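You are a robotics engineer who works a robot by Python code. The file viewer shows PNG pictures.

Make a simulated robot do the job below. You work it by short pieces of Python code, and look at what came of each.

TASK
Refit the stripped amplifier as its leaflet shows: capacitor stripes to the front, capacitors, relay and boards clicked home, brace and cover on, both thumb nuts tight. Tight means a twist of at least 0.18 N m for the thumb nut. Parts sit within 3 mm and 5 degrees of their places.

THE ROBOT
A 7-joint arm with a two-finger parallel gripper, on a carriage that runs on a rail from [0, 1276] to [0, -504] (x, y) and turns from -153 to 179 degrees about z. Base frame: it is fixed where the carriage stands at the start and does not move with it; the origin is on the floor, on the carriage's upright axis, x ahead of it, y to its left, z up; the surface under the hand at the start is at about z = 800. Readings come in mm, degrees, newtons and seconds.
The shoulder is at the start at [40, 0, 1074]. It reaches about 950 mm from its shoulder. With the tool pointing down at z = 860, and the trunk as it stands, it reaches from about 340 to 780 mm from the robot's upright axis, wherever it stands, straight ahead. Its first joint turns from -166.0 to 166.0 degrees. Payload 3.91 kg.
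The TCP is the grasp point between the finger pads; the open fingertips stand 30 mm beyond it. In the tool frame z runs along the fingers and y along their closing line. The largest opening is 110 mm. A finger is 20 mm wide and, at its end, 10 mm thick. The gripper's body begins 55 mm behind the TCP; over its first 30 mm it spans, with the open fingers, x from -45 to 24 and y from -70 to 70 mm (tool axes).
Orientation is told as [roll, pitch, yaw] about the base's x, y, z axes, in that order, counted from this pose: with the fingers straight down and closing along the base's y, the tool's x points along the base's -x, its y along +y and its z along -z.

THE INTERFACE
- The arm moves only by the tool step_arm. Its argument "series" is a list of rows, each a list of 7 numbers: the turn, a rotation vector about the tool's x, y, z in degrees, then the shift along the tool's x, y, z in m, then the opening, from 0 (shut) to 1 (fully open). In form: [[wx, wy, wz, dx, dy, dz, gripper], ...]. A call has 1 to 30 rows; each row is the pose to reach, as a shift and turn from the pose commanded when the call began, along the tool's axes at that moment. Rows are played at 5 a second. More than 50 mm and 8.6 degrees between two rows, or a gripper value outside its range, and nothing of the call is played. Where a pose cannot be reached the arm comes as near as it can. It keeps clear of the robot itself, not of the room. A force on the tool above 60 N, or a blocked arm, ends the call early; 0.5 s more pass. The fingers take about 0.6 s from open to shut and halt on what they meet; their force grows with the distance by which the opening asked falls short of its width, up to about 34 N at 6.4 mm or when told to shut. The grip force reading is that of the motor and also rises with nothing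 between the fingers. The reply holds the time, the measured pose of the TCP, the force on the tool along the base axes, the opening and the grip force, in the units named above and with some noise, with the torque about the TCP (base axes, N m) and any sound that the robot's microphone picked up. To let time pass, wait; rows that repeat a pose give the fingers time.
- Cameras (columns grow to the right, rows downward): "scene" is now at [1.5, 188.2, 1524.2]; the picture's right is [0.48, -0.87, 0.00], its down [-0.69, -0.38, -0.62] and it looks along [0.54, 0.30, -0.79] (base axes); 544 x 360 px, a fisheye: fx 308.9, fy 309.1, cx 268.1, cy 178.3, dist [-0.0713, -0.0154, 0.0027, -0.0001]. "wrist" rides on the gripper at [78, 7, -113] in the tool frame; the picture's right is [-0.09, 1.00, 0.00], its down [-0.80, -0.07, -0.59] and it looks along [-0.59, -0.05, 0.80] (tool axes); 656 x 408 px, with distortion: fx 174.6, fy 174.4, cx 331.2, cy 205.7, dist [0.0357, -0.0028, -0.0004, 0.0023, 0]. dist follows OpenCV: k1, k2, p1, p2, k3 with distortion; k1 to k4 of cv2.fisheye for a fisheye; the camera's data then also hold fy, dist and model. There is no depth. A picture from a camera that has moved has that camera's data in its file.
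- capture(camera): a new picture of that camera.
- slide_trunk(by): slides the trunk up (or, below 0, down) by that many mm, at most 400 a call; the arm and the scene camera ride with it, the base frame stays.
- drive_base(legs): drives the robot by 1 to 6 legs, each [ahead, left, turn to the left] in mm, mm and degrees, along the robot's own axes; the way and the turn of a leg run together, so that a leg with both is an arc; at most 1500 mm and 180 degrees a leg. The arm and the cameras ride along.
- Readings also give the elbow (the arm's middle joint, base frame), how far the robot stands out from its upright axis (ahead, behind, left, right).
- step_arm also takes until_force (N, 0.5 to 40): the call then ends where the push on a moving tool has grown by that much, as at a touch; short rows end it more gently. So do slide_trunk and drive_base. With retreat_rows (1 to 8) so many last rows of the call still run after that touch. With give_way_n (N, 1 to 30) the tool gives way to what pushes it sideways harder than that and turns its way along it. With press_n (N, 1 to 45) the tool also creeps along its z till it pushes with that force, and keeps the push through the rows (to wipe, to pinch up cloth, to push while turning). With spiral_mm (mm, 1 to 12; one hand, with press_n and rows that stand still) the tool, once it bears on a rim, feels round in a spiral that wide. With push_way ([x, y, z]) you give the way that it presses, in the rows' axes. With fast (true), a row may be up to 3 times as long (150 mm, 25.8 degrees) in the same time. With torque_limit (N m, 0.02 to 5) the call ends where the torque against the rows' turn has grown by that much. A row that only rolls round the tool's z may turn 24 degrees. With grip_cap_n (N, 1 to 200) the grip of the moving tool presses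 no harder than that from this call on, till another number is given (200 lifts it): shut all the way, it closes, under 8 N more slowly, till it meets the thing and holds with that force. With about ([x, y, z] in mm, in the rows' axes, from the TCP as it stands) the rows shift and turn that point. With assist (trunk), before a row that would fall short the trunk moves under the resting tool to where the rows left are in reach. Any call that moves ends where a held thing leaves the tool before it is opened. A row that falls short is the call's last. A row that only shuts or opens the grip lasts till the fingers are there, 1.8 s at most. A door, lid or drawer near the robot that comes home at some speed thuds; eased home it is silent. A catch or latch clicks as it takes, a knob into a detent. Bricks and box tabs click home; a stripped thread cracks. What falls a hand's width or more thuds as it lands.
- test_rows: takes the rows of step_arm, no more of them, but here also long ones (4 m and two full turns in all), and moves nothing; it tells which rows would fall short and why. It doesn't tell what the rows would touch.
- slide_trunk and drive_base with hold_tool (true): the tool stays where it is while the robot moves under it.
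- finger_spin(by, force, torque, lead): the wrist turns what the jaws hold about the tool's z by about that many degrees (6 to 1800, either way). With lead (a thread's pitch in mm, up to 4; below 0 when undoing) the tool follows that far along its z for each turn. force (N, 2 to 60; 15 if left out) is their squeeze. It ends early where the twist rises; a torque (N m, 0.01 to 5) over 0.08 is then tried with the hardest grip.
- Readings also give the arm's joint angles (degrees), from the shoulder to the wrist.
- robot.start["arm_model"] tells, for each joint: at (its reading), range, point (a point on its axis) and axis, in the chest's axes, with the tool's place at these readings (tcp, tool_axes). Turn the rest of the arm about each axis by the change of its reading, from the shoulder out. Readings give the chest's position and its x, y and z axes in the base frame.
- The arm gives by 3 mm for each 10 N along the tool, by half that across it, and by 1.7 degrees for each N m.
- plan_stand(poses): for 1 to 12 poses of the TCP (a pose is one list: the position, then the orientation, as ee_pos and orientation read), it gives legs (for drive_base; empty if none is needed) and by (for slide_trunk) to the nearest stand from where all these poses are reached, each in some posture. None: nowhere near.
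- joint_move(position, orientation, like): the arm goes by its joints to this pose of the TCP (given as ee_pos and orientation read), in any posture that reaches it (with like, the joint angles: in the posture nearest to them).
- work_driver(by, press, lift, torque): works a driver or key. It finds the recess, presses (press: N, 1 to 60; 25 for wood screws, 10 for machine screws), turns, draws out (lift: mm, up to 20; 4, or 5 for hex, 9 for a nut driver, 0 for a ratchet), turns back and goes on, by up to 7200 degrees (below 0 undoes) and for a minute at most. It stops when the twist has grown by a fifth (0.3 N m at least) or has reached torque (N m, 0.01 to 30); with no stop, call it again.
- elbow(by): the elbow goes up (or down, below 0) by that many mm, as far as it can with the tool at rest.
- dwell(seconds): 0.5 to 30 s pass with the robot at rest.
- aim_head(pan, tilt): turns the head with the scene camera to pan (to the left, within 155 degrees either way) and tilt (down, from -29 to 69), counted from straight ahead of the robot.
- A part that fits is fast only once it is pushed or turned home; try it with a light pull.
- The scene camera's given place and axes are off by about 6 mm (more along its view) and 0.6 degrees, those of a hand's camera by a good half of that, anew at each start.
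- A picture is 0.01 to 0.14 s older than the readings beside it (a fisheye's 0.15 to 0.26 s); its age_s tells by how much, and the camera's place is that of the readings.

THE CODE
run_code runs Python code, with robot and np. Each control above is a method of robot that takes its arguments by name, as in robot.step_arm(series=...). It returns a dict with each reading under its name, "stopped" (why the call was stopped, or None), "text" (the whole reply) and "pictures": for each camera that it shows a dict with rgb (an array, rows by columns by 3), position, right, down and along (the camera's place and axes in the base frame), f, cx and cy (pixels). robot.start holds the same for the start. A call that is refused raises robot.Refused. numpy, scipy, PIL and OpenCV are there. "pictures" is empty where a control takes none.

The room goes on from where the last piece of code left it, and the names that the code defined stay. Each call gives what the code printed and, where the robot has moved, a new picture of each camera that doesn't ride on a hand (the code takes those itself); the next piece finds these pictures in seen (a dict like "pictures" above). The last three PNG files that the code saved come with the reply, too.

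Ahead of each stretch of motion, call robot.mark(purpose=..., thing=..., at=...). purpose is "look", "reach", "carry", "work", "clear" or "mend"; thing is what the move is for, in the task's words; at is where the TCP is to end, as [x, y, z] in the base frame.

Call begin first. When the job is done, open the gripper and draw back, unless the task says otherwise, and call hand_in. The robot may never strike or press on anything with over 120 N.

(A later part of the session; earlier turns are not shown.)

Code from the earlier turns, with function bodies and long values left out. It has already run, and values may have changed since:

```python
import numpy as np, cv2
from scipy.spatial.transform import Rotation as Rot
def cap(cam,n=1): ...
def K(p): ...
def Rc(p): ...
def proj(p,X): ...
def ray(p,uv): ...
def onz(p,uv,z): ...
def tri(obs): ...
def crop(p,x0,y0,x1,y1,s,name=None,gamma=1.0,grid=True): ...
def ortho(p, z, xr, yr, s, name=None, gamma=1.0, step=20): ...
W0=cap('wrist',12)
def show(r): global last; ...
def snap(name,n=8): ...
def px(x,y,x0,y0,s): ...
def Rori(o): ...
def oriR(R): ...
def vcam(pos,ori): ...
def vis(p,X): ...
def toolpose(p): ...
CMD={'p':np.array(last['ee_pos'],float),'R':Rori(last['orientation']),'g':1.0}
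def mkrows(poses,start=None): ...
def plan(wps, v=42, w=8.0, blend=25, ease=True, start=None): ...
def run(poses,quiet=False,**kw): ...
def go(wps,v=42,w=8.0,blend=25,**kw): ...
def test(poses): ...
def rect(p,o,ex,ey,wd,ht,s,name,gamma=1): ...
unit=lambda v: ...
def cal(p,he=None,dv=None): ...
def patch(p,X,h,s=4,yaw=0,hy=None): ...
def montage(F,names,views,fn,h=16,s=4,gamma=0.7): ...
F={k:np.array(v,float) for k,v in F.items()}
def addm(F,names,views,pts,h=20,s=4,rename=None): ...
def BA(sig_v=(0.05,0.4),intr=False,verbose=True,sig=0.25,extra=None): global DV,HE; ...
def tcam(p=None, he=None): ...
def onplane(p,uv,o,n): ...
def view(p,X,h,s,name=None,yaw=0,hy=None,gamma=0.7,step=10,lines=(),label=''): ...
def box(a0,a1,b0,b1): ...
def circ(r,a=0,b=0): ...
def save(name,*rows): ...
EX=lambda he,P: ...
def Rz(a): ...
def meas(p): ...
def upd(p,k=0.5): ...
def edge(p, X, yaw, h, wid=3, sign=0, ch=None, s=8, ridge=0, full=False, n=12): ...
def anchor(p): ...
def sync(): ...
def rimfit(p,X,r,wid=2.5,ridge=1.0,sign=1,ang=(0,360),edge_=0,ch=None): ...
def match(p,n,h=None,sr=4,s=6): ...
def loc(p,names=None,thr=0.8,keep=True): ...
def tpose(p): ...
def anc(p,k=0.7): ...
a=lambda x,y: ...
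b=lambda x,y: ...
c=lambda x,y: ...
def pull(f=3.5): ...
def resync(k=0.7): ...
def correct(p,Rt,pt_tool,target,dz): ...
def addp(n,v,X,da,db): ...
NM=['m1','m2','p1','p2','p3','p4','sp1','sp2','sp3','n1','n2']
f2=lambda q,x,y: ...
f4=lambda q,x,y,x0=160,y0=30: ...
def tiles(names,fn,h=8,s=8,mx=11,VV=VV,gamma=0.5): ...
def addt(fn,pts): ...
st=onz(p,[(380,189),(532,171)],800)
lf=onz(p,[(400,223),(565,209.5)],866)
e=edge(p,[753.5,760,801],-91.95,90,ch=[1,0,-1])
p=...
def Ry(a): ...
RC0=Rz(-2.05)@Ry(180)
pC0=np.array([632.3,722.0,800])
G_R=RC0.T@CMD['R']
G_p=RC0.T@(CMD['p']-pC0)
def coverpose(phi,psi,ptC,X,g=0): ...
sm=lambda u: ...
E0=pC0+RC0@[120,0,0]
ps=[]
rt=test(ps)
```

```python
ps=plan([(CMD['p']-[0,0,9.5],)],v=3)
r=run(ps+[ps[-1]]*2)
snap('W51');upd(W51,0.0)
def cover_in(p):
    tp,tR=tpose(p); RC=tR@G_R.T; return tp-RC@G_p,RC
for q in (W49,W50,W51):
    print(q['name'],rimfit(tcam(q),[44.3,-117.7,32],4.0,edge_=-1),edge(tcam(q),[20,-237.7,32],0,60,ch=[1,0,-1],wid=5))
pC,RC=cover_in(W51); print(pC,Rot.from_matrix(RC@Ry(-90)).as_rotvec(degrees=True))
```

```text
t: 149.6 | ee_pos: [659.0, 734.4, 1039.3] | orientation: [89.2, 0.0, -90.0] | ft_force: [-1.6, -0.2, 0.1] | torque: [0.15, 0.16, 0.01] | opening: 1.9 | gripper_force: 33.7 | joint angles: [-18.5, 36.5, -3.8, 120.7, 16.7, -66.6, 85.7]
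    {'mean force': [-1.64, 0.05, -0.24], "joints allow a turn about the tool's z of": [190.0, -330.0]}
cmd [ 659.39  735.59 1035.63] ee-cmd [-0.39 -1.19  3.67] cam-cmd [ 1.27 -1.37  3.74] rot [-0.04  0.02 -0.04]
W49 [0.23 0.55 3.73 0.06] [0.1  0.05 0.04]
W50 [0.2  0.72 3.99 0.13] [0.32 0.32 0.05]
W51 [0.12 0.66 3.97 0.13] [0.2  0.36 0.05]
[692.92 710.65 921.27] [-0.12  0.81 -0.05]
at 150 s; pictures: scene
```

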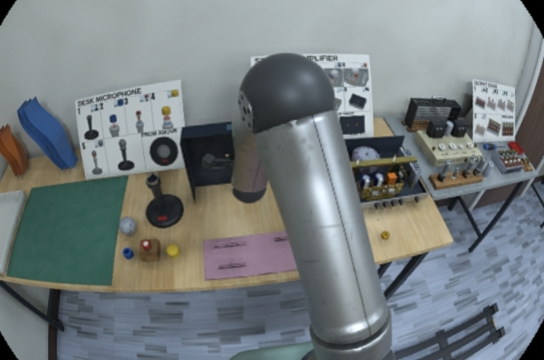

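```python
p0=CMD['p'].copy(); R=CMD['R']
robot.mark(purpose='clear',thing='cover',at=[598,733,1040])
r=run([(p0+[-0.3,0,1.0],R,0.08),(p0+[-0.3,0,1.8],R,0.18)]); resync(); p0=CMD['p'].copy()
snap('W52')
print(rimfit(tcam(W52),[44.3,-117.7,32],4.0,edge_=-1),edge(tcam(W52),[20,-237.7,32],0,60,ch=[1,0,-1],wid=5))
crop(W52,0,0,656,408,2,'a.png',gamma=0.6)
```

```text
t: 150.3 | ee_pos: [660.4, 733.9, 1038.9] | orientation: [89.2, 0.0, -89.9] | ft_force: [-0.3, 1.2, 0.2] | torque: [0.0, 0.01, 0.01] | opening: 19.5 | gripper_force: 0.1 | joint angles: [-18.4, 36.5, -3.8, 120.8, 16.5, -66.7, 85.8]
    {"joints allow a turn about the tool's z of": [190.0, -330.0]}
[0.51 0.77 3.99 0.16] [2.04 0.41 0.05]
at 150 s; pictures: scene, a.png
```

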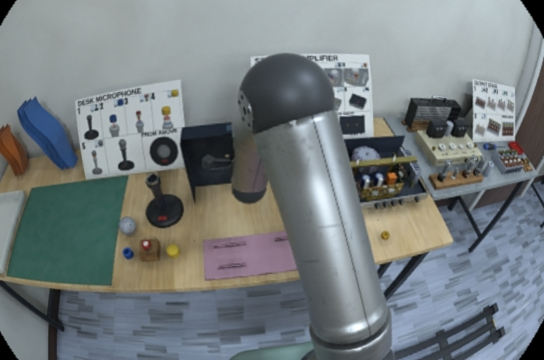

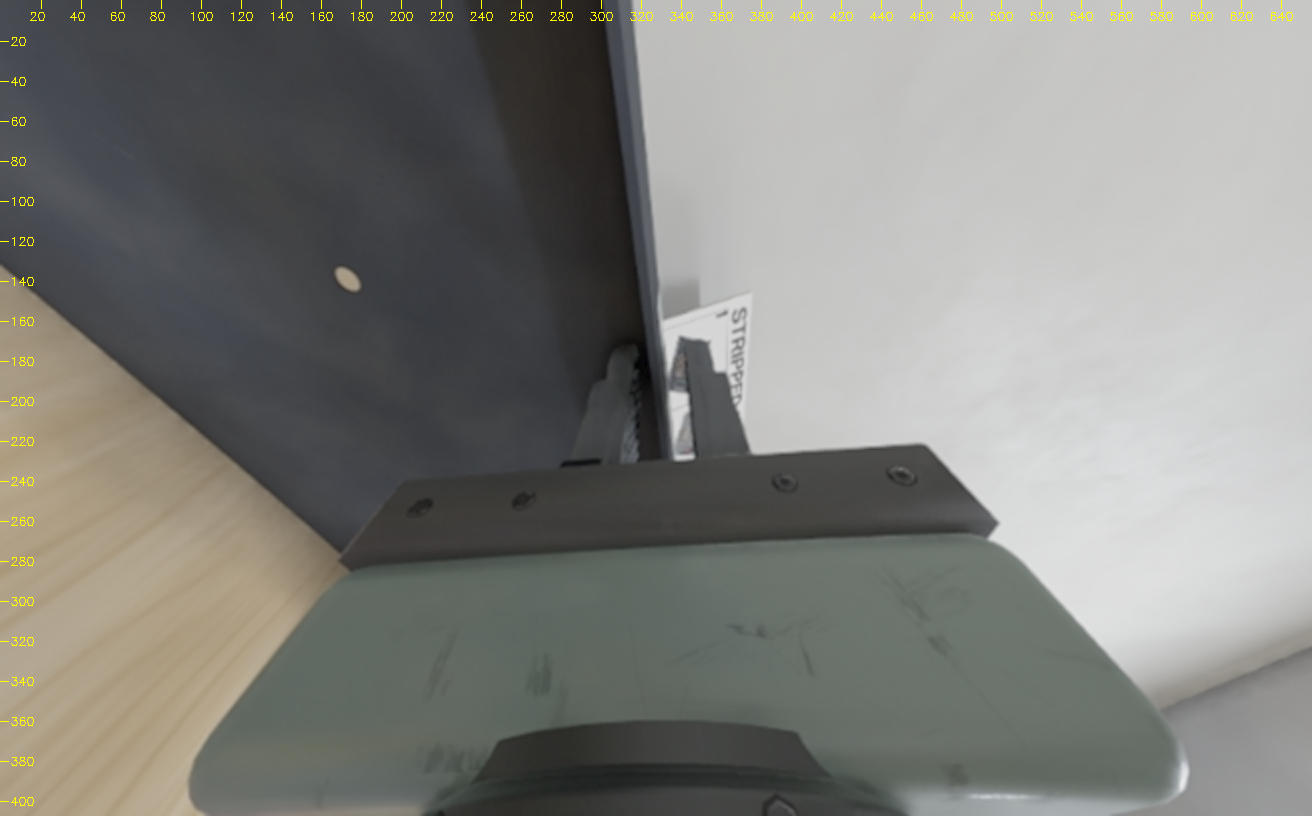

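```python
robot.mark(purpose='reach',thing='cover',at=[667,711,1052])
r=go([([597,p0[1],p0[2]+1],None,0.2),([604,712,1096],[45,0,-90],0.45)],v=28,w=7.5,blend=8)
snap('W53');upd(W53,0.5);snap('S53')
crop(W53,0,0,656,408,2,'a.png',gamma=0.6)
def frame(p,o,R):
    # the same picture, with the camera told in the frame (o,R)
    q=dict(p); q['position']=R.T@(p['position']-o); q['right'],q['down'],q['along']=(Rc(p)@R); return q
pC=np.array([691.6,710.6,920.5]); RC=Ry(90)
q=frame(cal(W53),pC,RC)
print(rimfit(q,[0,67.7,-2],4.3,edge_=-1),rimfit(q,[0,-67.7,-2],4.3,edge_=-1))
save('b.png',[view(q,[0,0,-2],130,3.5,hy=200,step=20,gamma=0.5)])
save('c.png',[view(cal(W53),[666.6,710.6,1040.5],40,3.8,hy=200,step=20,gamma=0.5)])
```

```text
t: 153.8 | ee_pos: [604.8, 711.5, 1095.3] | orientation: [44.8, 0.0, -89.7] | ft_force: [0.1, 0.1, 0.1] | torque: [0.02, -0.04, 0.0] | opening: 50.3 | gripper_force: 0.1 | joint angles: [-62.6, 23.3, -60.9, 115.3, 60.3, 13.7, 47.2]
    {"joints allow a turn about the tool's z of": [140.0, -330.0]}
cmd [ 604.  712. 1096.] ee-cmd [ 0.8 -0.5 -0.7] cam-cmd [-0.28 -0.41 -1.56] rot [-0.01  0.19  0.31]
[-0.12  1.19  3.8   0.16] [-0.58  0.07  2.97  0.27]
at 154 s; pictures: scene, a.png, b.png, c.png
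```

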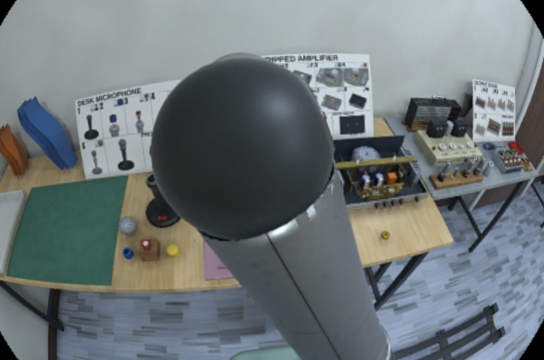

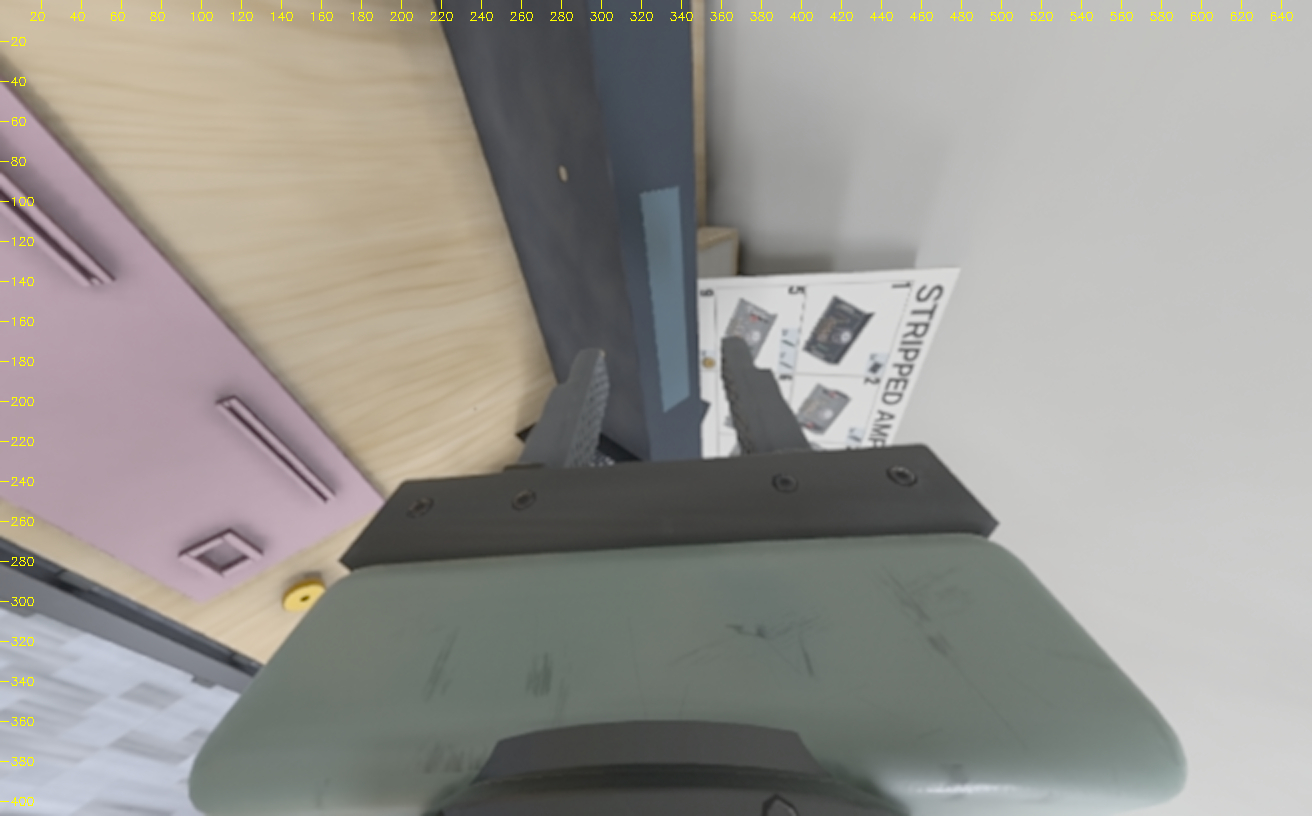

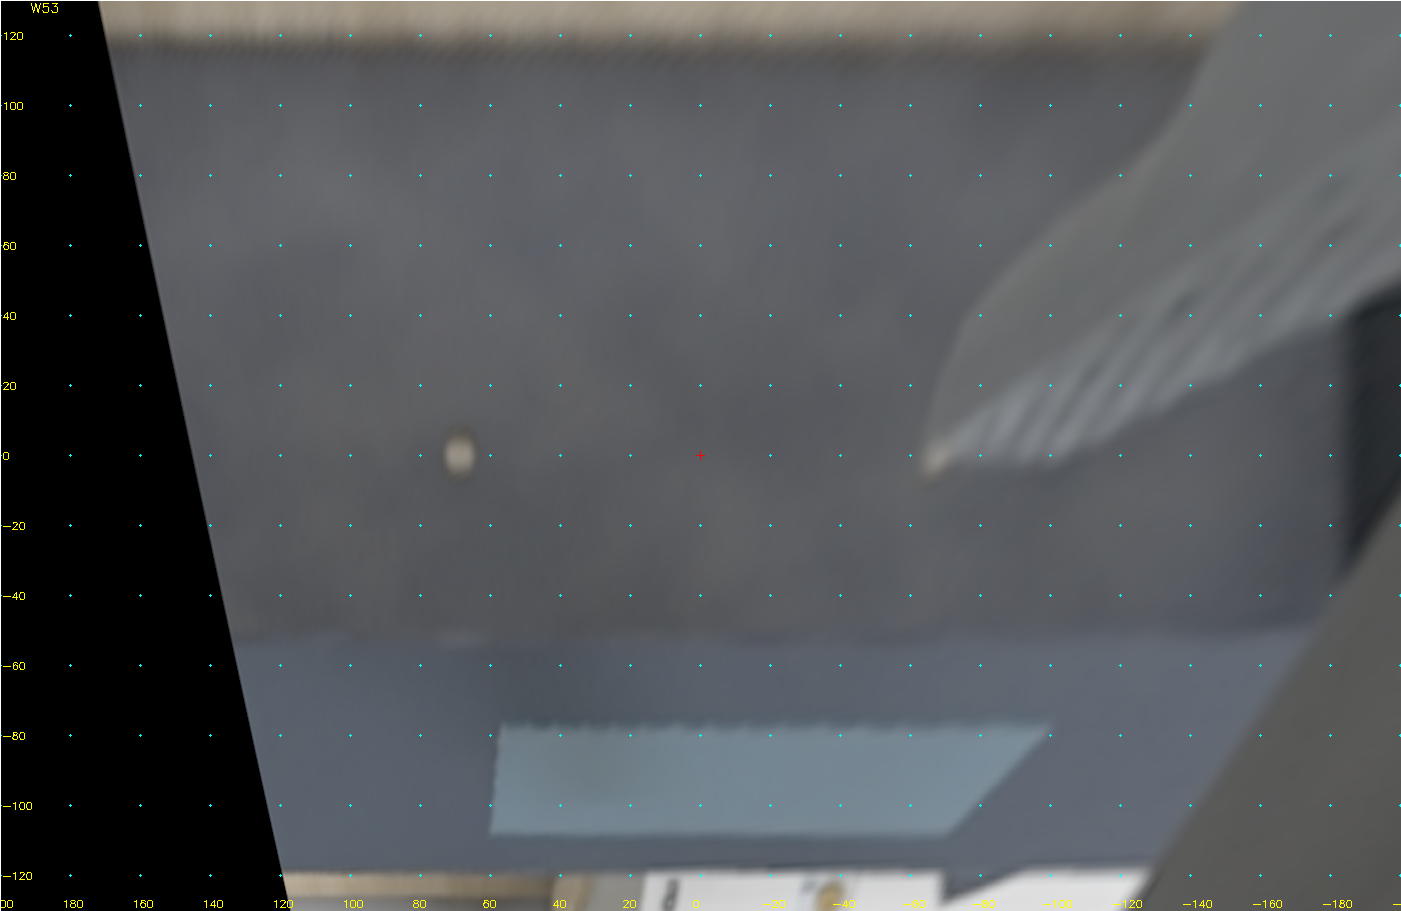

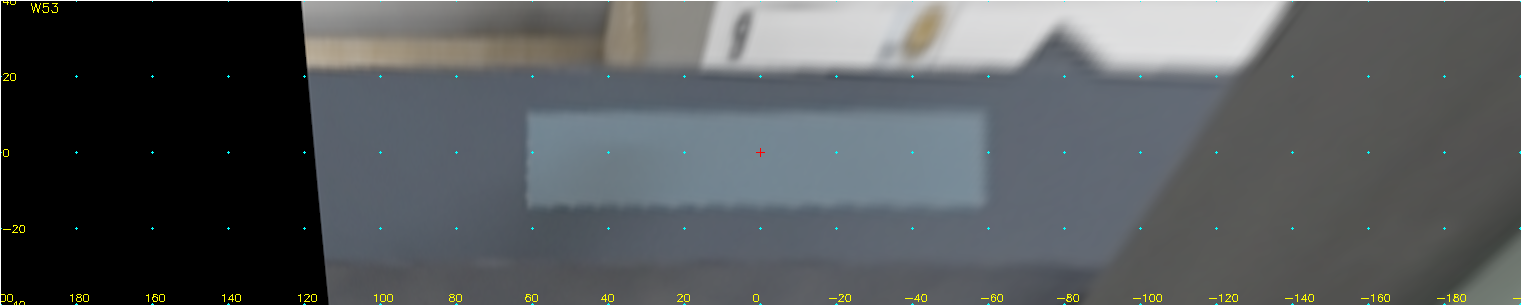

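```python
r=go([([664.5,711.4,1098],[0,0,-90],0.66),([664.5,711.4,1084],)],v=28,w=7.5,blend=8)
snap('W54');upd(W54,0.5)
crop(W54,0,0,656,408,2,'a.png',gamma=0.6)
def disp(p,X,yaw=90,h=55):
    # long edges and left end of the display, on the level plane through X
    ch=[0,1,1]
    return edge(p,X+np.array([12.5,0,0]),yaw,h,ch=ch,wid=4),edge(p,X-np.array([12.5,0,0]),yaw,h,ch=ch,wid=4),edge(p,X+np.array([0,60,0]),0,9,ch=ch,n=5),edge(p,X-np.array([0,60,0]),0,9,ch=ch,n=5)
for z in (1040.5,1038.5):
  for q in (W53,W54):
    print(z,q['name'],*disp(cal(q),np.array([666,711.4,z])), edge(cal(q),[690,730,z],90,70,wid=4),edge(cal(q),[639,730,z],90,70,wid=4))
save('c.png',[view(cal(W54),[665,711.4,1039.5],40,5,hy=140,step=10,gamma=0.5)])
```

```text
t: 156.2 | ee_pos: [665.2, 710.3, 1084.9] | orientation: [0.2, 0.0, -90.0] | ft_force: [-0.5, 0.1, 0.4] | torque: [-0.03, 0.01, -0.02] | opening: 73.4 | gripper_force: 0.2 | joint angles: [-36.3, 51.5, -59.1, 64.6, 42.6, 84.3, 75.0]
    {"joints allow a turn about the tool's z of": [100.0, -270.0]}
cmd [ 664.5  711.4 1084. ] ee-cmd [ 0.7 -1.1  0.9] cam-cmd [ 0.1  -0.87 -0.27] rot [-0.02 -0.18 -0.  ]
1040.5 W53 [1.36 0.17 0.09] [ 0.89 -0.15  0.08] [ 0.54 -0.79  0.02] [0.28 0.19 0.04] [ 0.99 -0.36  0.26] [ 0.58 -0.15  0.33]
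1040.5 W54 [ 0.54 -0.21  0.03] [-0.27 -0.24  0.04] [-0.19  0.35  0.05] [-0.45 -2.42  0.02] [-1.71 -0.14  0.09] [-1.3  -0.23  0.02]
1038.5 W53 [-0.77  0.19  0.09] [-0.88 -0.13  0.09] [ 0.37 -0.78  0.02] [-1.69  0.1   0.06] [-1.32 -0.35  0.27] [-1.04 -0.09  0.42]
1038.5 W54 [ 0.46 -0.21  0.03] [-0.03 -0.24  0.03] [-0.37  0.36  0.05] [-2.21 -2.5   0.02] [-1.96 -0.15  0.09] [-0.89 -0.23  0.02]
at 156 s; pictures: scene, a.png, c.png
```

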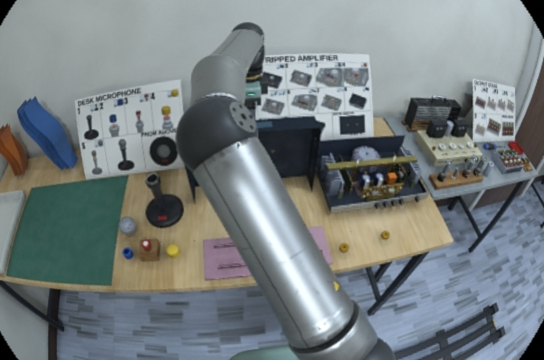

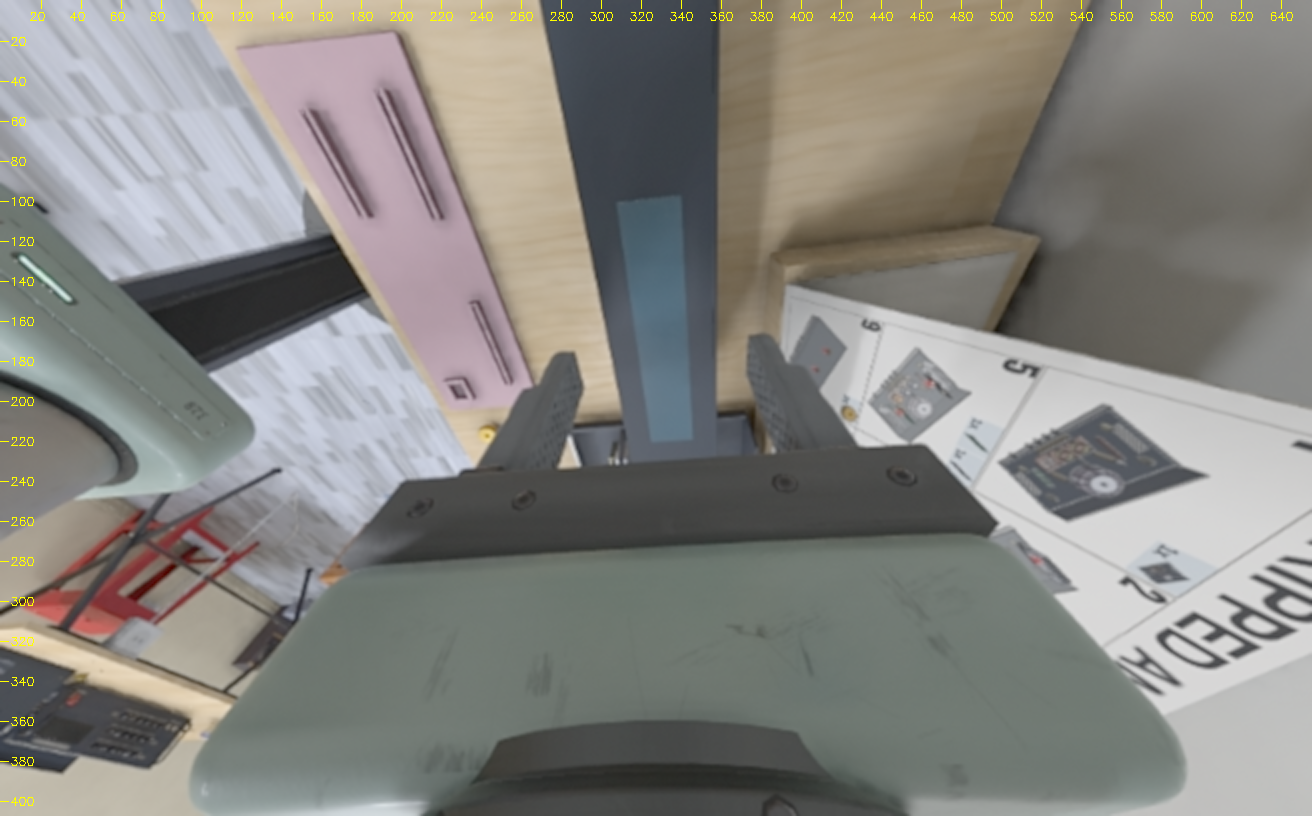

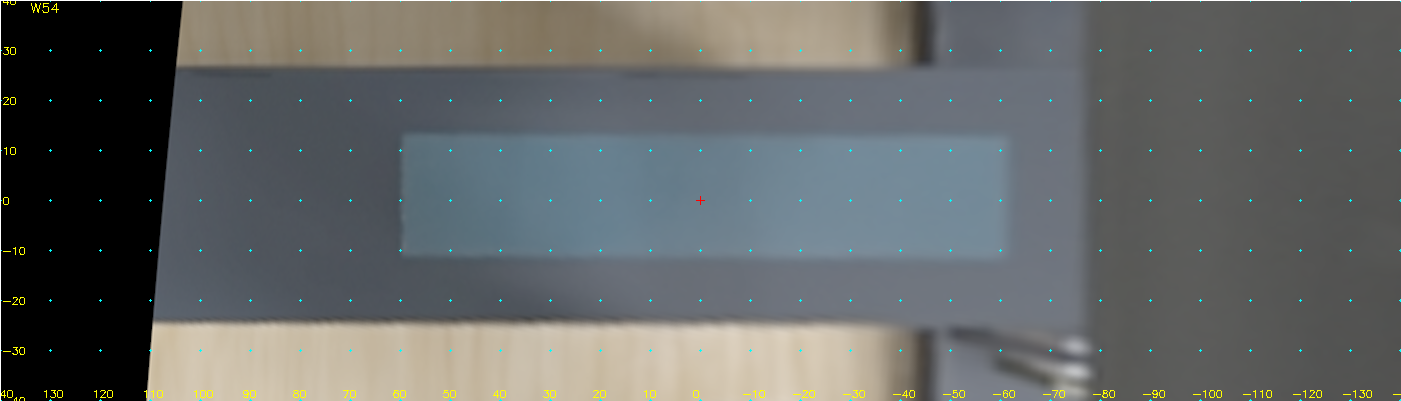

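```python
t,R=correct(W54,Rori([0,0,-90.2]),[0,0.5,20],[666.0,711.1,0],0)
t[2]=CMD['p'][2]-(tpose(W54)[0][2]-1056.5)
ps=plan([(t,R,0.56)],v=14); ps+=[(t,R,0.0)]*2
r=run(ps,grip_cap_n=10)
z0=r['ee_pos'][2]
robot.mark(purpose='work',thing='cover',at=[666,711,1052])
ps=plan([(t-[0,0,11],)],v=3,ease=False)
r=run(ps+[ps[-1]]*2,until_force=28)
print('slid',z0-r['ee_pos'][2])
snap('W55');upd(W55,0)
crop(W55,0,0,656,408,2,'a.png',gamma=0.6)
```

```text
correction [0.9  0.57 0.  ]
t: 158.5 | ee_pos: [665.5, 711.5, 1057.1] | orientation: [-0.2, 0.1, -90.3] | ft_force: [-0.8, -1.0, 0.1] | torque: [0.04, -0.05, -0.02] | opening: 51.9 | gripper_force: 8.8 | joint angles: [-36.9, 53.5, -59.5, 66.4, 44.5, 82.5, 74.3]
    {'mean force': [-0.43, -0.2, 0.21], "joints allow a turn about the tool's z of": [100.0, -270.0]}
t: 159.9 | ee_pos: [665.7, 711.8, 1050.4] | orientation: [-0.1, 0.2, -90.4] | ft_force: [-1.9, 0.8, 8.1] | torque: [0.02, -0.03, 0.06] | opening: 51.9 | gripper_force: 8.4 | joint angles: [-37.1, 53.8, -59.2, 67.4, 44.6, 81.3, 73.9]
    {'mean force': [-1.12, -0.14, 7.61], "joints allow a turn about the tool's z of": [100.0, -270.0]}
slid 6.699999999999818
cmd [ 665.6   711.48 1045.93] ee-cmd [0.1  0.32 4.47] cam-cmd [-0.54  0.85  3.58] rot [ 0.14 -0.01 -0.18]
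at 160 s; pictures: scene, a.png
```

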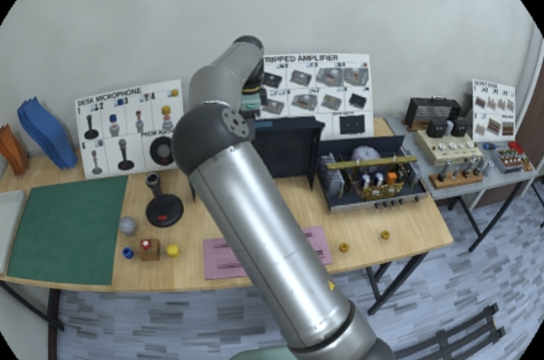

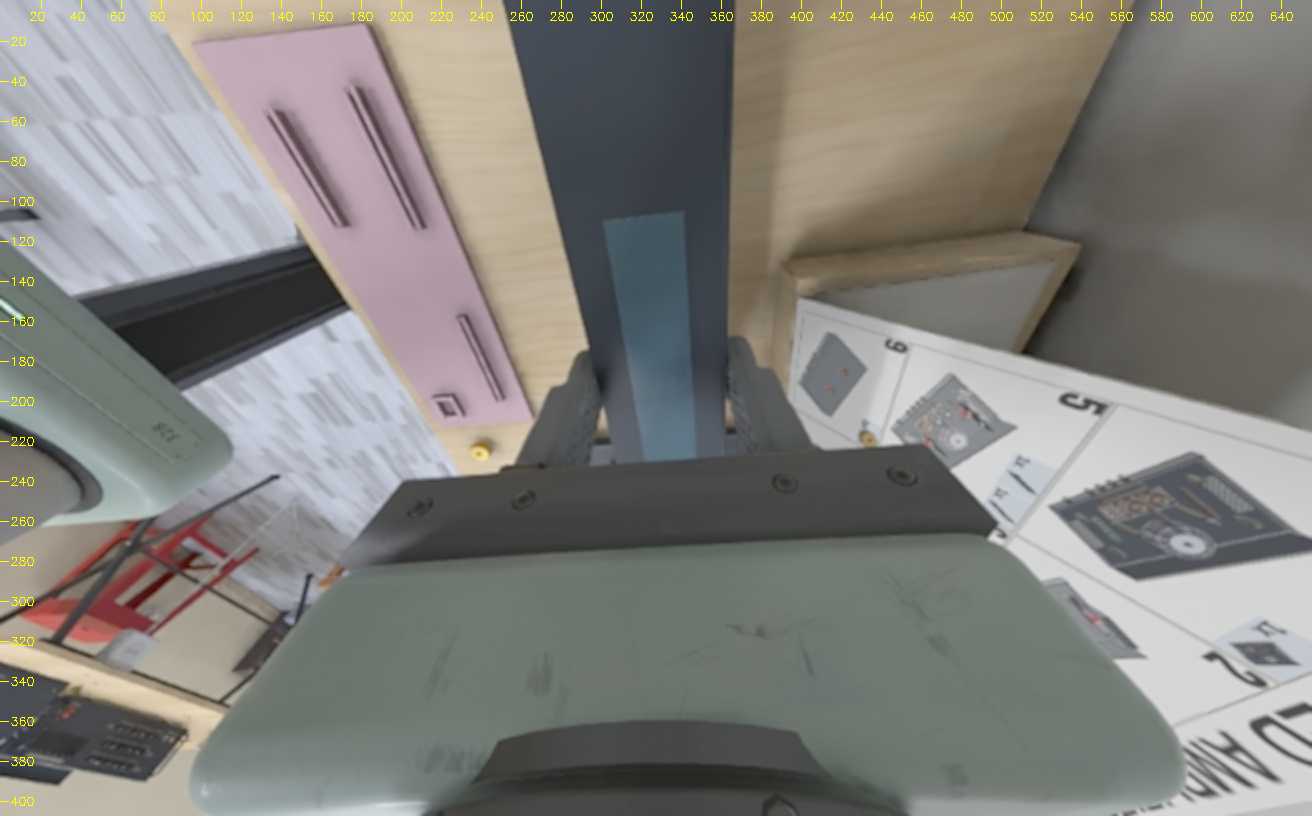

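```python
for q in (W43,W44,W45): pass
save('a.png',[view(cal(q),[760,390,885],120,4.5,yaw=-89.65,hy=25,gamma=0.55) for q in (W43,W45,W46,W47,W40,W3,W7)])
def wall(q,z,y,h,x): 
    e=edge(cal(q),[x,y,z],-89.65,h,ch=[1,0,-1],wid=5); return np.r_[x+e[0],e[1:]]
for z in (884,887):
    print(z,[(q['name'],wall(q,z,y,h,758)) for q,y,h in ((W43,360,50),(W45,360,50),(W46,400,60),(W47,440,40),(W40,280,40),(W39,280,40),(W3,450,35),(W7,485,10),(W22,300,40),(W0,450,35))])
crop(W47,380,80,500,230,8,'b.png',gamma=0.55)
```

```text
884 [('W43', array([760.98,  -0.08,   0.03])), ('W45', array([762.08,  -0.05,   0.01])), ('W46', array([759.85,   0.01,   0.06])), ('W47', array([760.31,  -0.08,   0.07])), ('W40', array([762.76,   0.53,   0.14])), ('W39', array([762.53,   0.98,   0.26])), ('W3', array([760.56,   0.24,   0.02])), ('W7', array([760.38,   0.42,   0.07])), ('W22', array([763.12,   0.  ,   0.  ])), ('W0', array([760.75,   2.58,   0.8 ]))]
887 [('W43', array([758.92,  -0.07,   0.03])), ('W45', array([759.5 ,  -0.05,   0.01])), ('W46', array([758.15,  -0.  ,   0.06])), ('W47', array([758.62,   0.03,   0.05])), ('W40', array([760.04,  -0.17,   0.05])), ('W39', array([760.3 ,  -0.18,   0.04])), ('W3', array([758.4 ,   0.19,   0.05])), ('W7', array([757.88,   0.55,   0.05])), ('W22', array([759.42,   0.05,   0.06])), ('W0', array([756.73,  -0.79,   0.71]))]
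at 160 s; pictures: a.png, b.png
```

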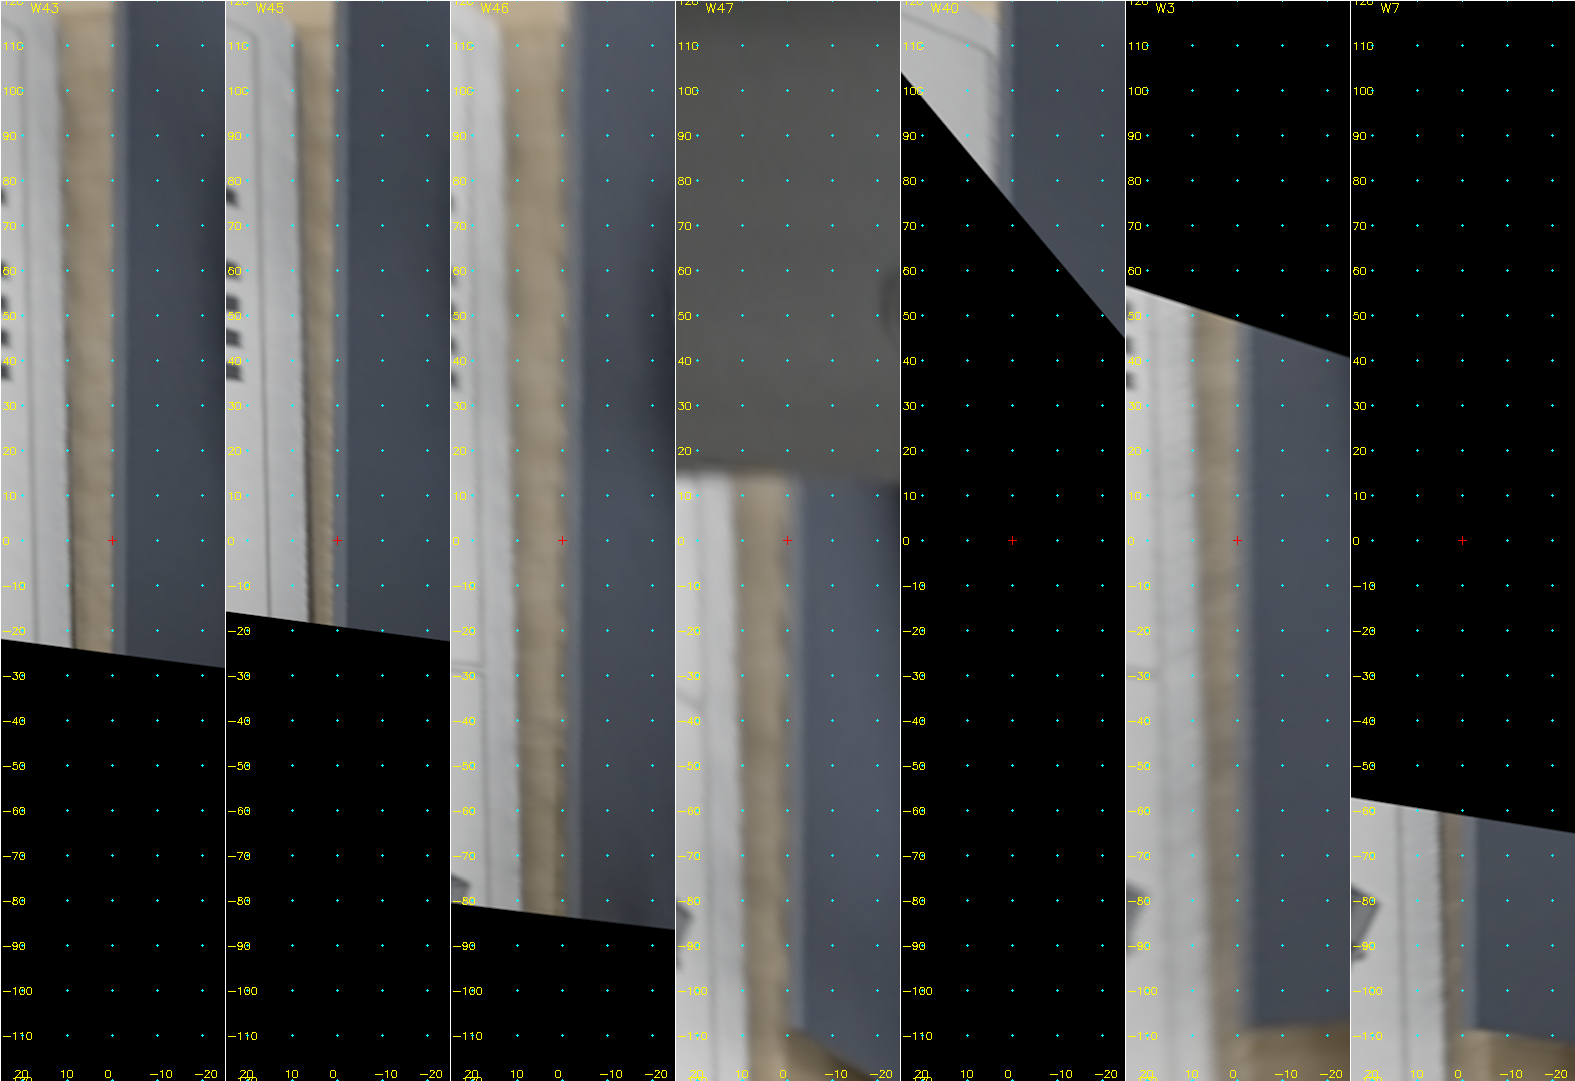

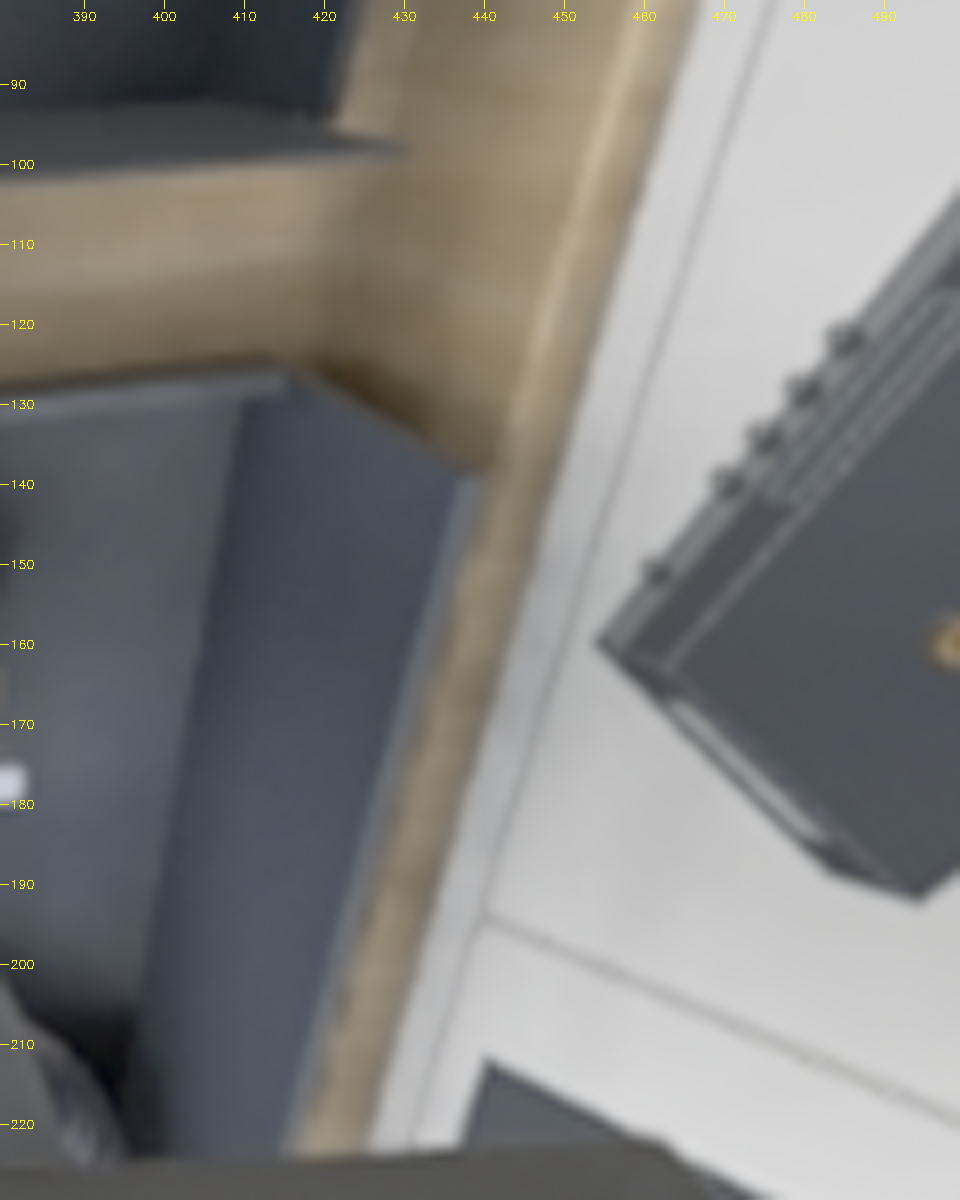

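```python
t=CMD['p']+[0,0,4.2]
r=run([(t,CMD['R'],0.0)]*2,grip_cap_n=200)
snap('W56');upd(W56,0.6)
def inhand(p,z=10):
    q=tcam(p); ch=[0,1,1]
    a=edge(q,[35,13,z],0,22,ch=ch,wid=3); b=edge(q,[35,-11.5,z],0,22,ch=ch,wid=3); c=edge(q,[60,0.5,z],90,9,ch=ch,n=5,wid=4)
    d=edge(q,[55,26.5,z],0,38,wid=3); e=edge(q,[55,-25,z],0,38,wid=3)
    print(p['name'],'display +y',13+a[0],a[1],'-y',-11.5+b[0],b[1],'end',60-c[0],'| lip +y',26.5+d[0],d[1],'-y',-25+e[0],e[1]) if 0 else print(p['name'],'disp',np.array([13+a[0],a[1],-11.5+b[0],b[1],60-c[0]]),'lip',np.array([26.5+d[0],d[1],-25+e[0],e[1]]))
inhand(W55);inhand(W56);inhand(W54,44)
print(meas(W56)[0],oriR(meas(W56)[1]))
RC0=Rz(-0.25)@Ry(90); pC0=np.array([691.7,711.1,920])
G_R=RC0.T@CMD['R']; G_p=RC0.T@(CMD['p']-pC0); print(G_p,Rot.from_matrix(G_R@(Ry(90).T@Rori([0,0,-90])).T).as_rotvec(degrees=True))
HG=np.array([759.3,318.4,886.5]); PSI=0.35
w1=coverpose(84,0,[120,0,-2],[705,708,925]); w2=coverpose(77,PSI,[120,0,-2],[766,318.4,920]); w3=coverpose(76,PSI,[120,0,-2],[768,318.4,898])
ps=plan([w1,w2,w3],v=24,w=5,blend=[22,10]); print(len(ps))
sw=[coverpose(f,PSI,[111,0,-2],HG) for f in np.linspace(76,3,14)]
test(ps[::2]+sw)
```

```text
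t: 160.5 | ee_pos: [665.5, 711.8, 1050.4] | orientation: [-0.1, 0.2, -90.4] | ft_force: [-0.2, 0.9, 0.4] | torque: [0.0, 0.04, 0.03] | opening: 51.8 | gripper_force: 33.6 | joint angles: [-37.2, 53.6, -59.2, 67.6, 44.5, 81.1, 73.9]
    {"joints allow a turn about the tool's z of": [100.0, -270.0]}
cmd [ 665.6   711.48 1050.13] ee-cmd [-0.1   0.32  0.27] cam-cmd [-0.76  0.84 -0.62] rot [ 0.14 -0.02 -0.18]
W55 disp [ 12.93  -0.19 -11.46  -0.1   59.62] lip [ 26.56  -0.21 -25.15  -0.19]
W56 disp [ 12.93  -0.19 -11.46  -0.09  59.62] lip [ 26.55  -0.2  -25.15  -0.19]
W54 disp [ 13.38   0.33 -10.9    0.17  60.64] lip [ 27.18  -0.16 -24.47   0.16]
[ 665.17  712.06 1049.95] [ -0.04   0.17 -90.38]
[-130.02    0.61  -26.36] [0.06 0.05 0.11]
25
every row is in reach
at 160 s; pictures: scene
```

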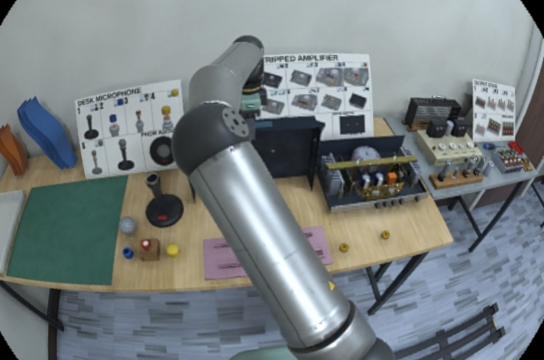

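```python
G_p=np.array([-130,0.5,-26.5])
w1=coverpose(85,0,[120,0,-2],[705,708,930]); w2=coverpose(77,PSI,[120,0,-2],[766,318.4,922]); w3=coverpose(76,PSI,[120,0,-2],[768,318.4,898])
wm=coverpose(80,0.1,[120,0,-2],[755,620,928])
ps=plan([w1,wm,w2,w3],v=24,w=5,blend=[22,30,10]); print(len(ps))
robot.mark(purpose='carry',thing='cover',at=coverpose(76,PSI,[111,0,-2],HG)[0].tolist())
r=run(ps+[ps[-1]]*2)
snap('W57');upd(W57,0.0);snap('S57');inhand(W57)
def cstate(p):
    pC,RC=cover_in(p); X=RC[:,0]; Y=RC[:,1]
    print('phi',round(np.degrees(np.arctan2(-X[2],X[0])),2),'Yaxis',Y*57.3,'rear edge',pC+RC@[120,0,-2],'holes',pC+RC@[0,0,-2])
loc(W57,names=NM);cstate(W57)
crop(W57,0,0,656,408,2,'a.png',gamma=0.6); crop(S57,250,30,480,260,4,'b.png',gamma=0.6)
```

```text
25
t: 166.3 | ee_pos: [685.9, 319.1, 1133.7] | orientation: [13.7, -0.2, -89.9] | ft_force: [-0.1, 0.2, -9.3] | torque: [0.02, 0.33, 0.02] | opening: 51.8 | gripper_force: 33.4 | joint angles: [8.5, 56.0, -56.2, 42.2, 53.0, 85.8, 47.3]
    {'mean force': [-0.04, -0.32, -9.54], "joints allow a turn about the tool's z of": [120.0, -230.0]}
cmd [ 683.75  318.39 1134.65] ee-cmd [ 2.15  0.71 -0.95] cam-cmd [ 0.57  1.17 -1.07] rot [-0.33  0.22 -0.28]
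W57 disp [ 12.94  -0.19 -11.51  -0.05  59.55] lip [ 26.52  -0.07 -27.54  -0.3 ]
loc W57 [ 0.05 -0.06  0.02  0.51  0.26 -0.23] {'p1': 0.3, 'p2': 0.5, 'sp2': 0.1, 'n1': 0.2}
phi 76.14 Yaxis [-0.02 57.3  -0.29] rear edge [768.63 318.25 896.45] holes [ 739.89  318.83 1012.95]
at 166 s; pictures: scene, a.png, b.png
```

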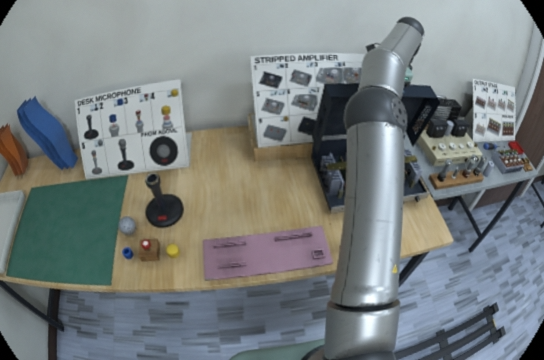

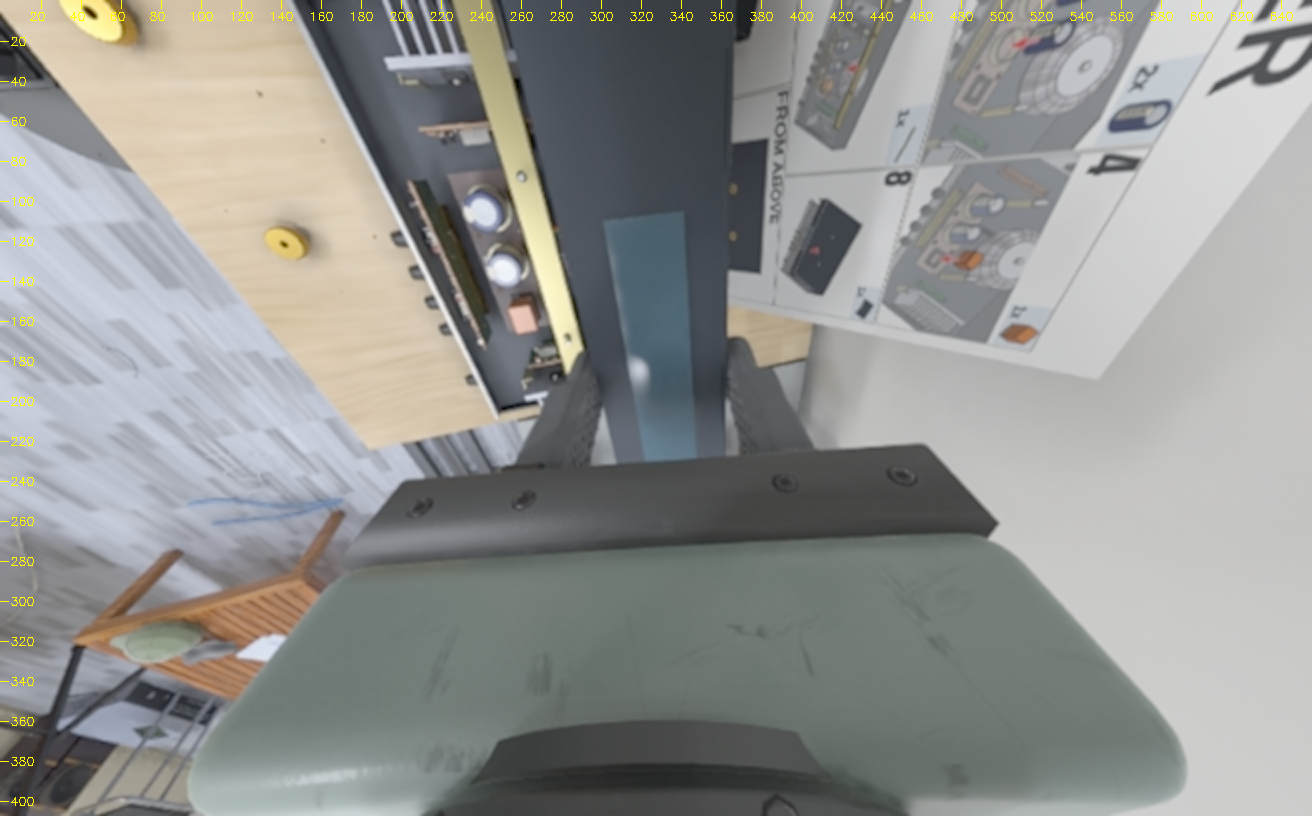

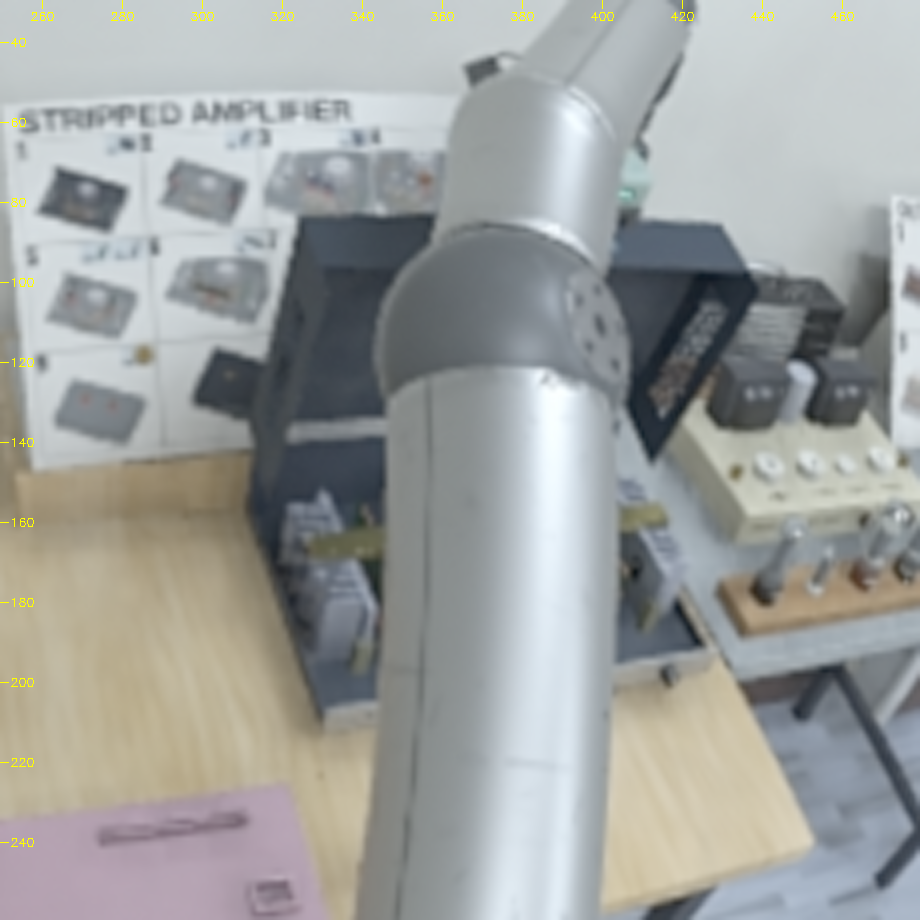

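```python
def upd2(p,kp=0.8,kr=(0.8,0.0,0.8)):
    tp,tR=tpose(p); e=Rot.from_matrix(tR@CMD['R'].T).as_rotvec()
    print('off',tp-CMD['p'],np.degrees(e))
    CMD['p']=CMD['p']+np.array(kp)*(tp-CMD['p']); CMD['R']=Rot.from_rotvec(e*kr).as_matrix()@CMD['R']
upd2(W57)
wa=coverpose(76,PSI,[111,0,-2],HG+[5,0,0]); wb=coverpose(75,PSI,[111,0,-2],HG+[-0.5,0,0])
ps=plan([wa,wb],v=4.5,w=1,blend=2)
r=run(ps+[ps[-1]]*2,until_force=5)
snap('W58');upd(W58,0.0);snap('S58');inhand(W58);loc(W58,names=NM);cstate(W58)
crop(S58,250,30,480,260,4,'b.png',gamma=0.6)
```

```text
off [ 1.22  1.54 -1.35] [-0.29  0.14 -0.33]
t: 168.6 | ee_pos: [673.8, 318.0, 1113.4] | orientation: [15.1, 0.2, -89.6] | ft_force: [1.2, -1.3, -8.3] | torque: [0.0, 0.08, -0.24] | opening: 51.8 | gripper_force: 33.1 | joint angles: [5.4, 53.5, -55.7, 52.5, 53.0, 80.0, 42.2]
    {'mean force': [1.62, -0.72, -9.03], "joints allow a turn about the tool's z of": [130.0, -230.0]}
cmd [ 672.76  318.37 1112.95] ee-cmd [ 1.04 -0.37  0.45] cam-cmd [ 1.31 -1.33 -0.45] rot [ 0.13 -0.18  0.08]
W58 disp [ 12.95  -0.19 -11.45  -0.09  59.54] lip [ 26.51  -0.08 -25.46   0.04]
loc W58 [ 0.14  0.03 -0.   -0.51  1.14 -0.2 ] {'p1': 0.5, 'p2': 0.4, 'sp2': 0.1, 'n1': 0.2}
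phi 74.82 Yaxis [-0.44 57.3   0.31] rear edge [762.63 319.91 877.26] holes [731.2  319.04 993.07]
at 169 s; pictures: scene, b.png
```

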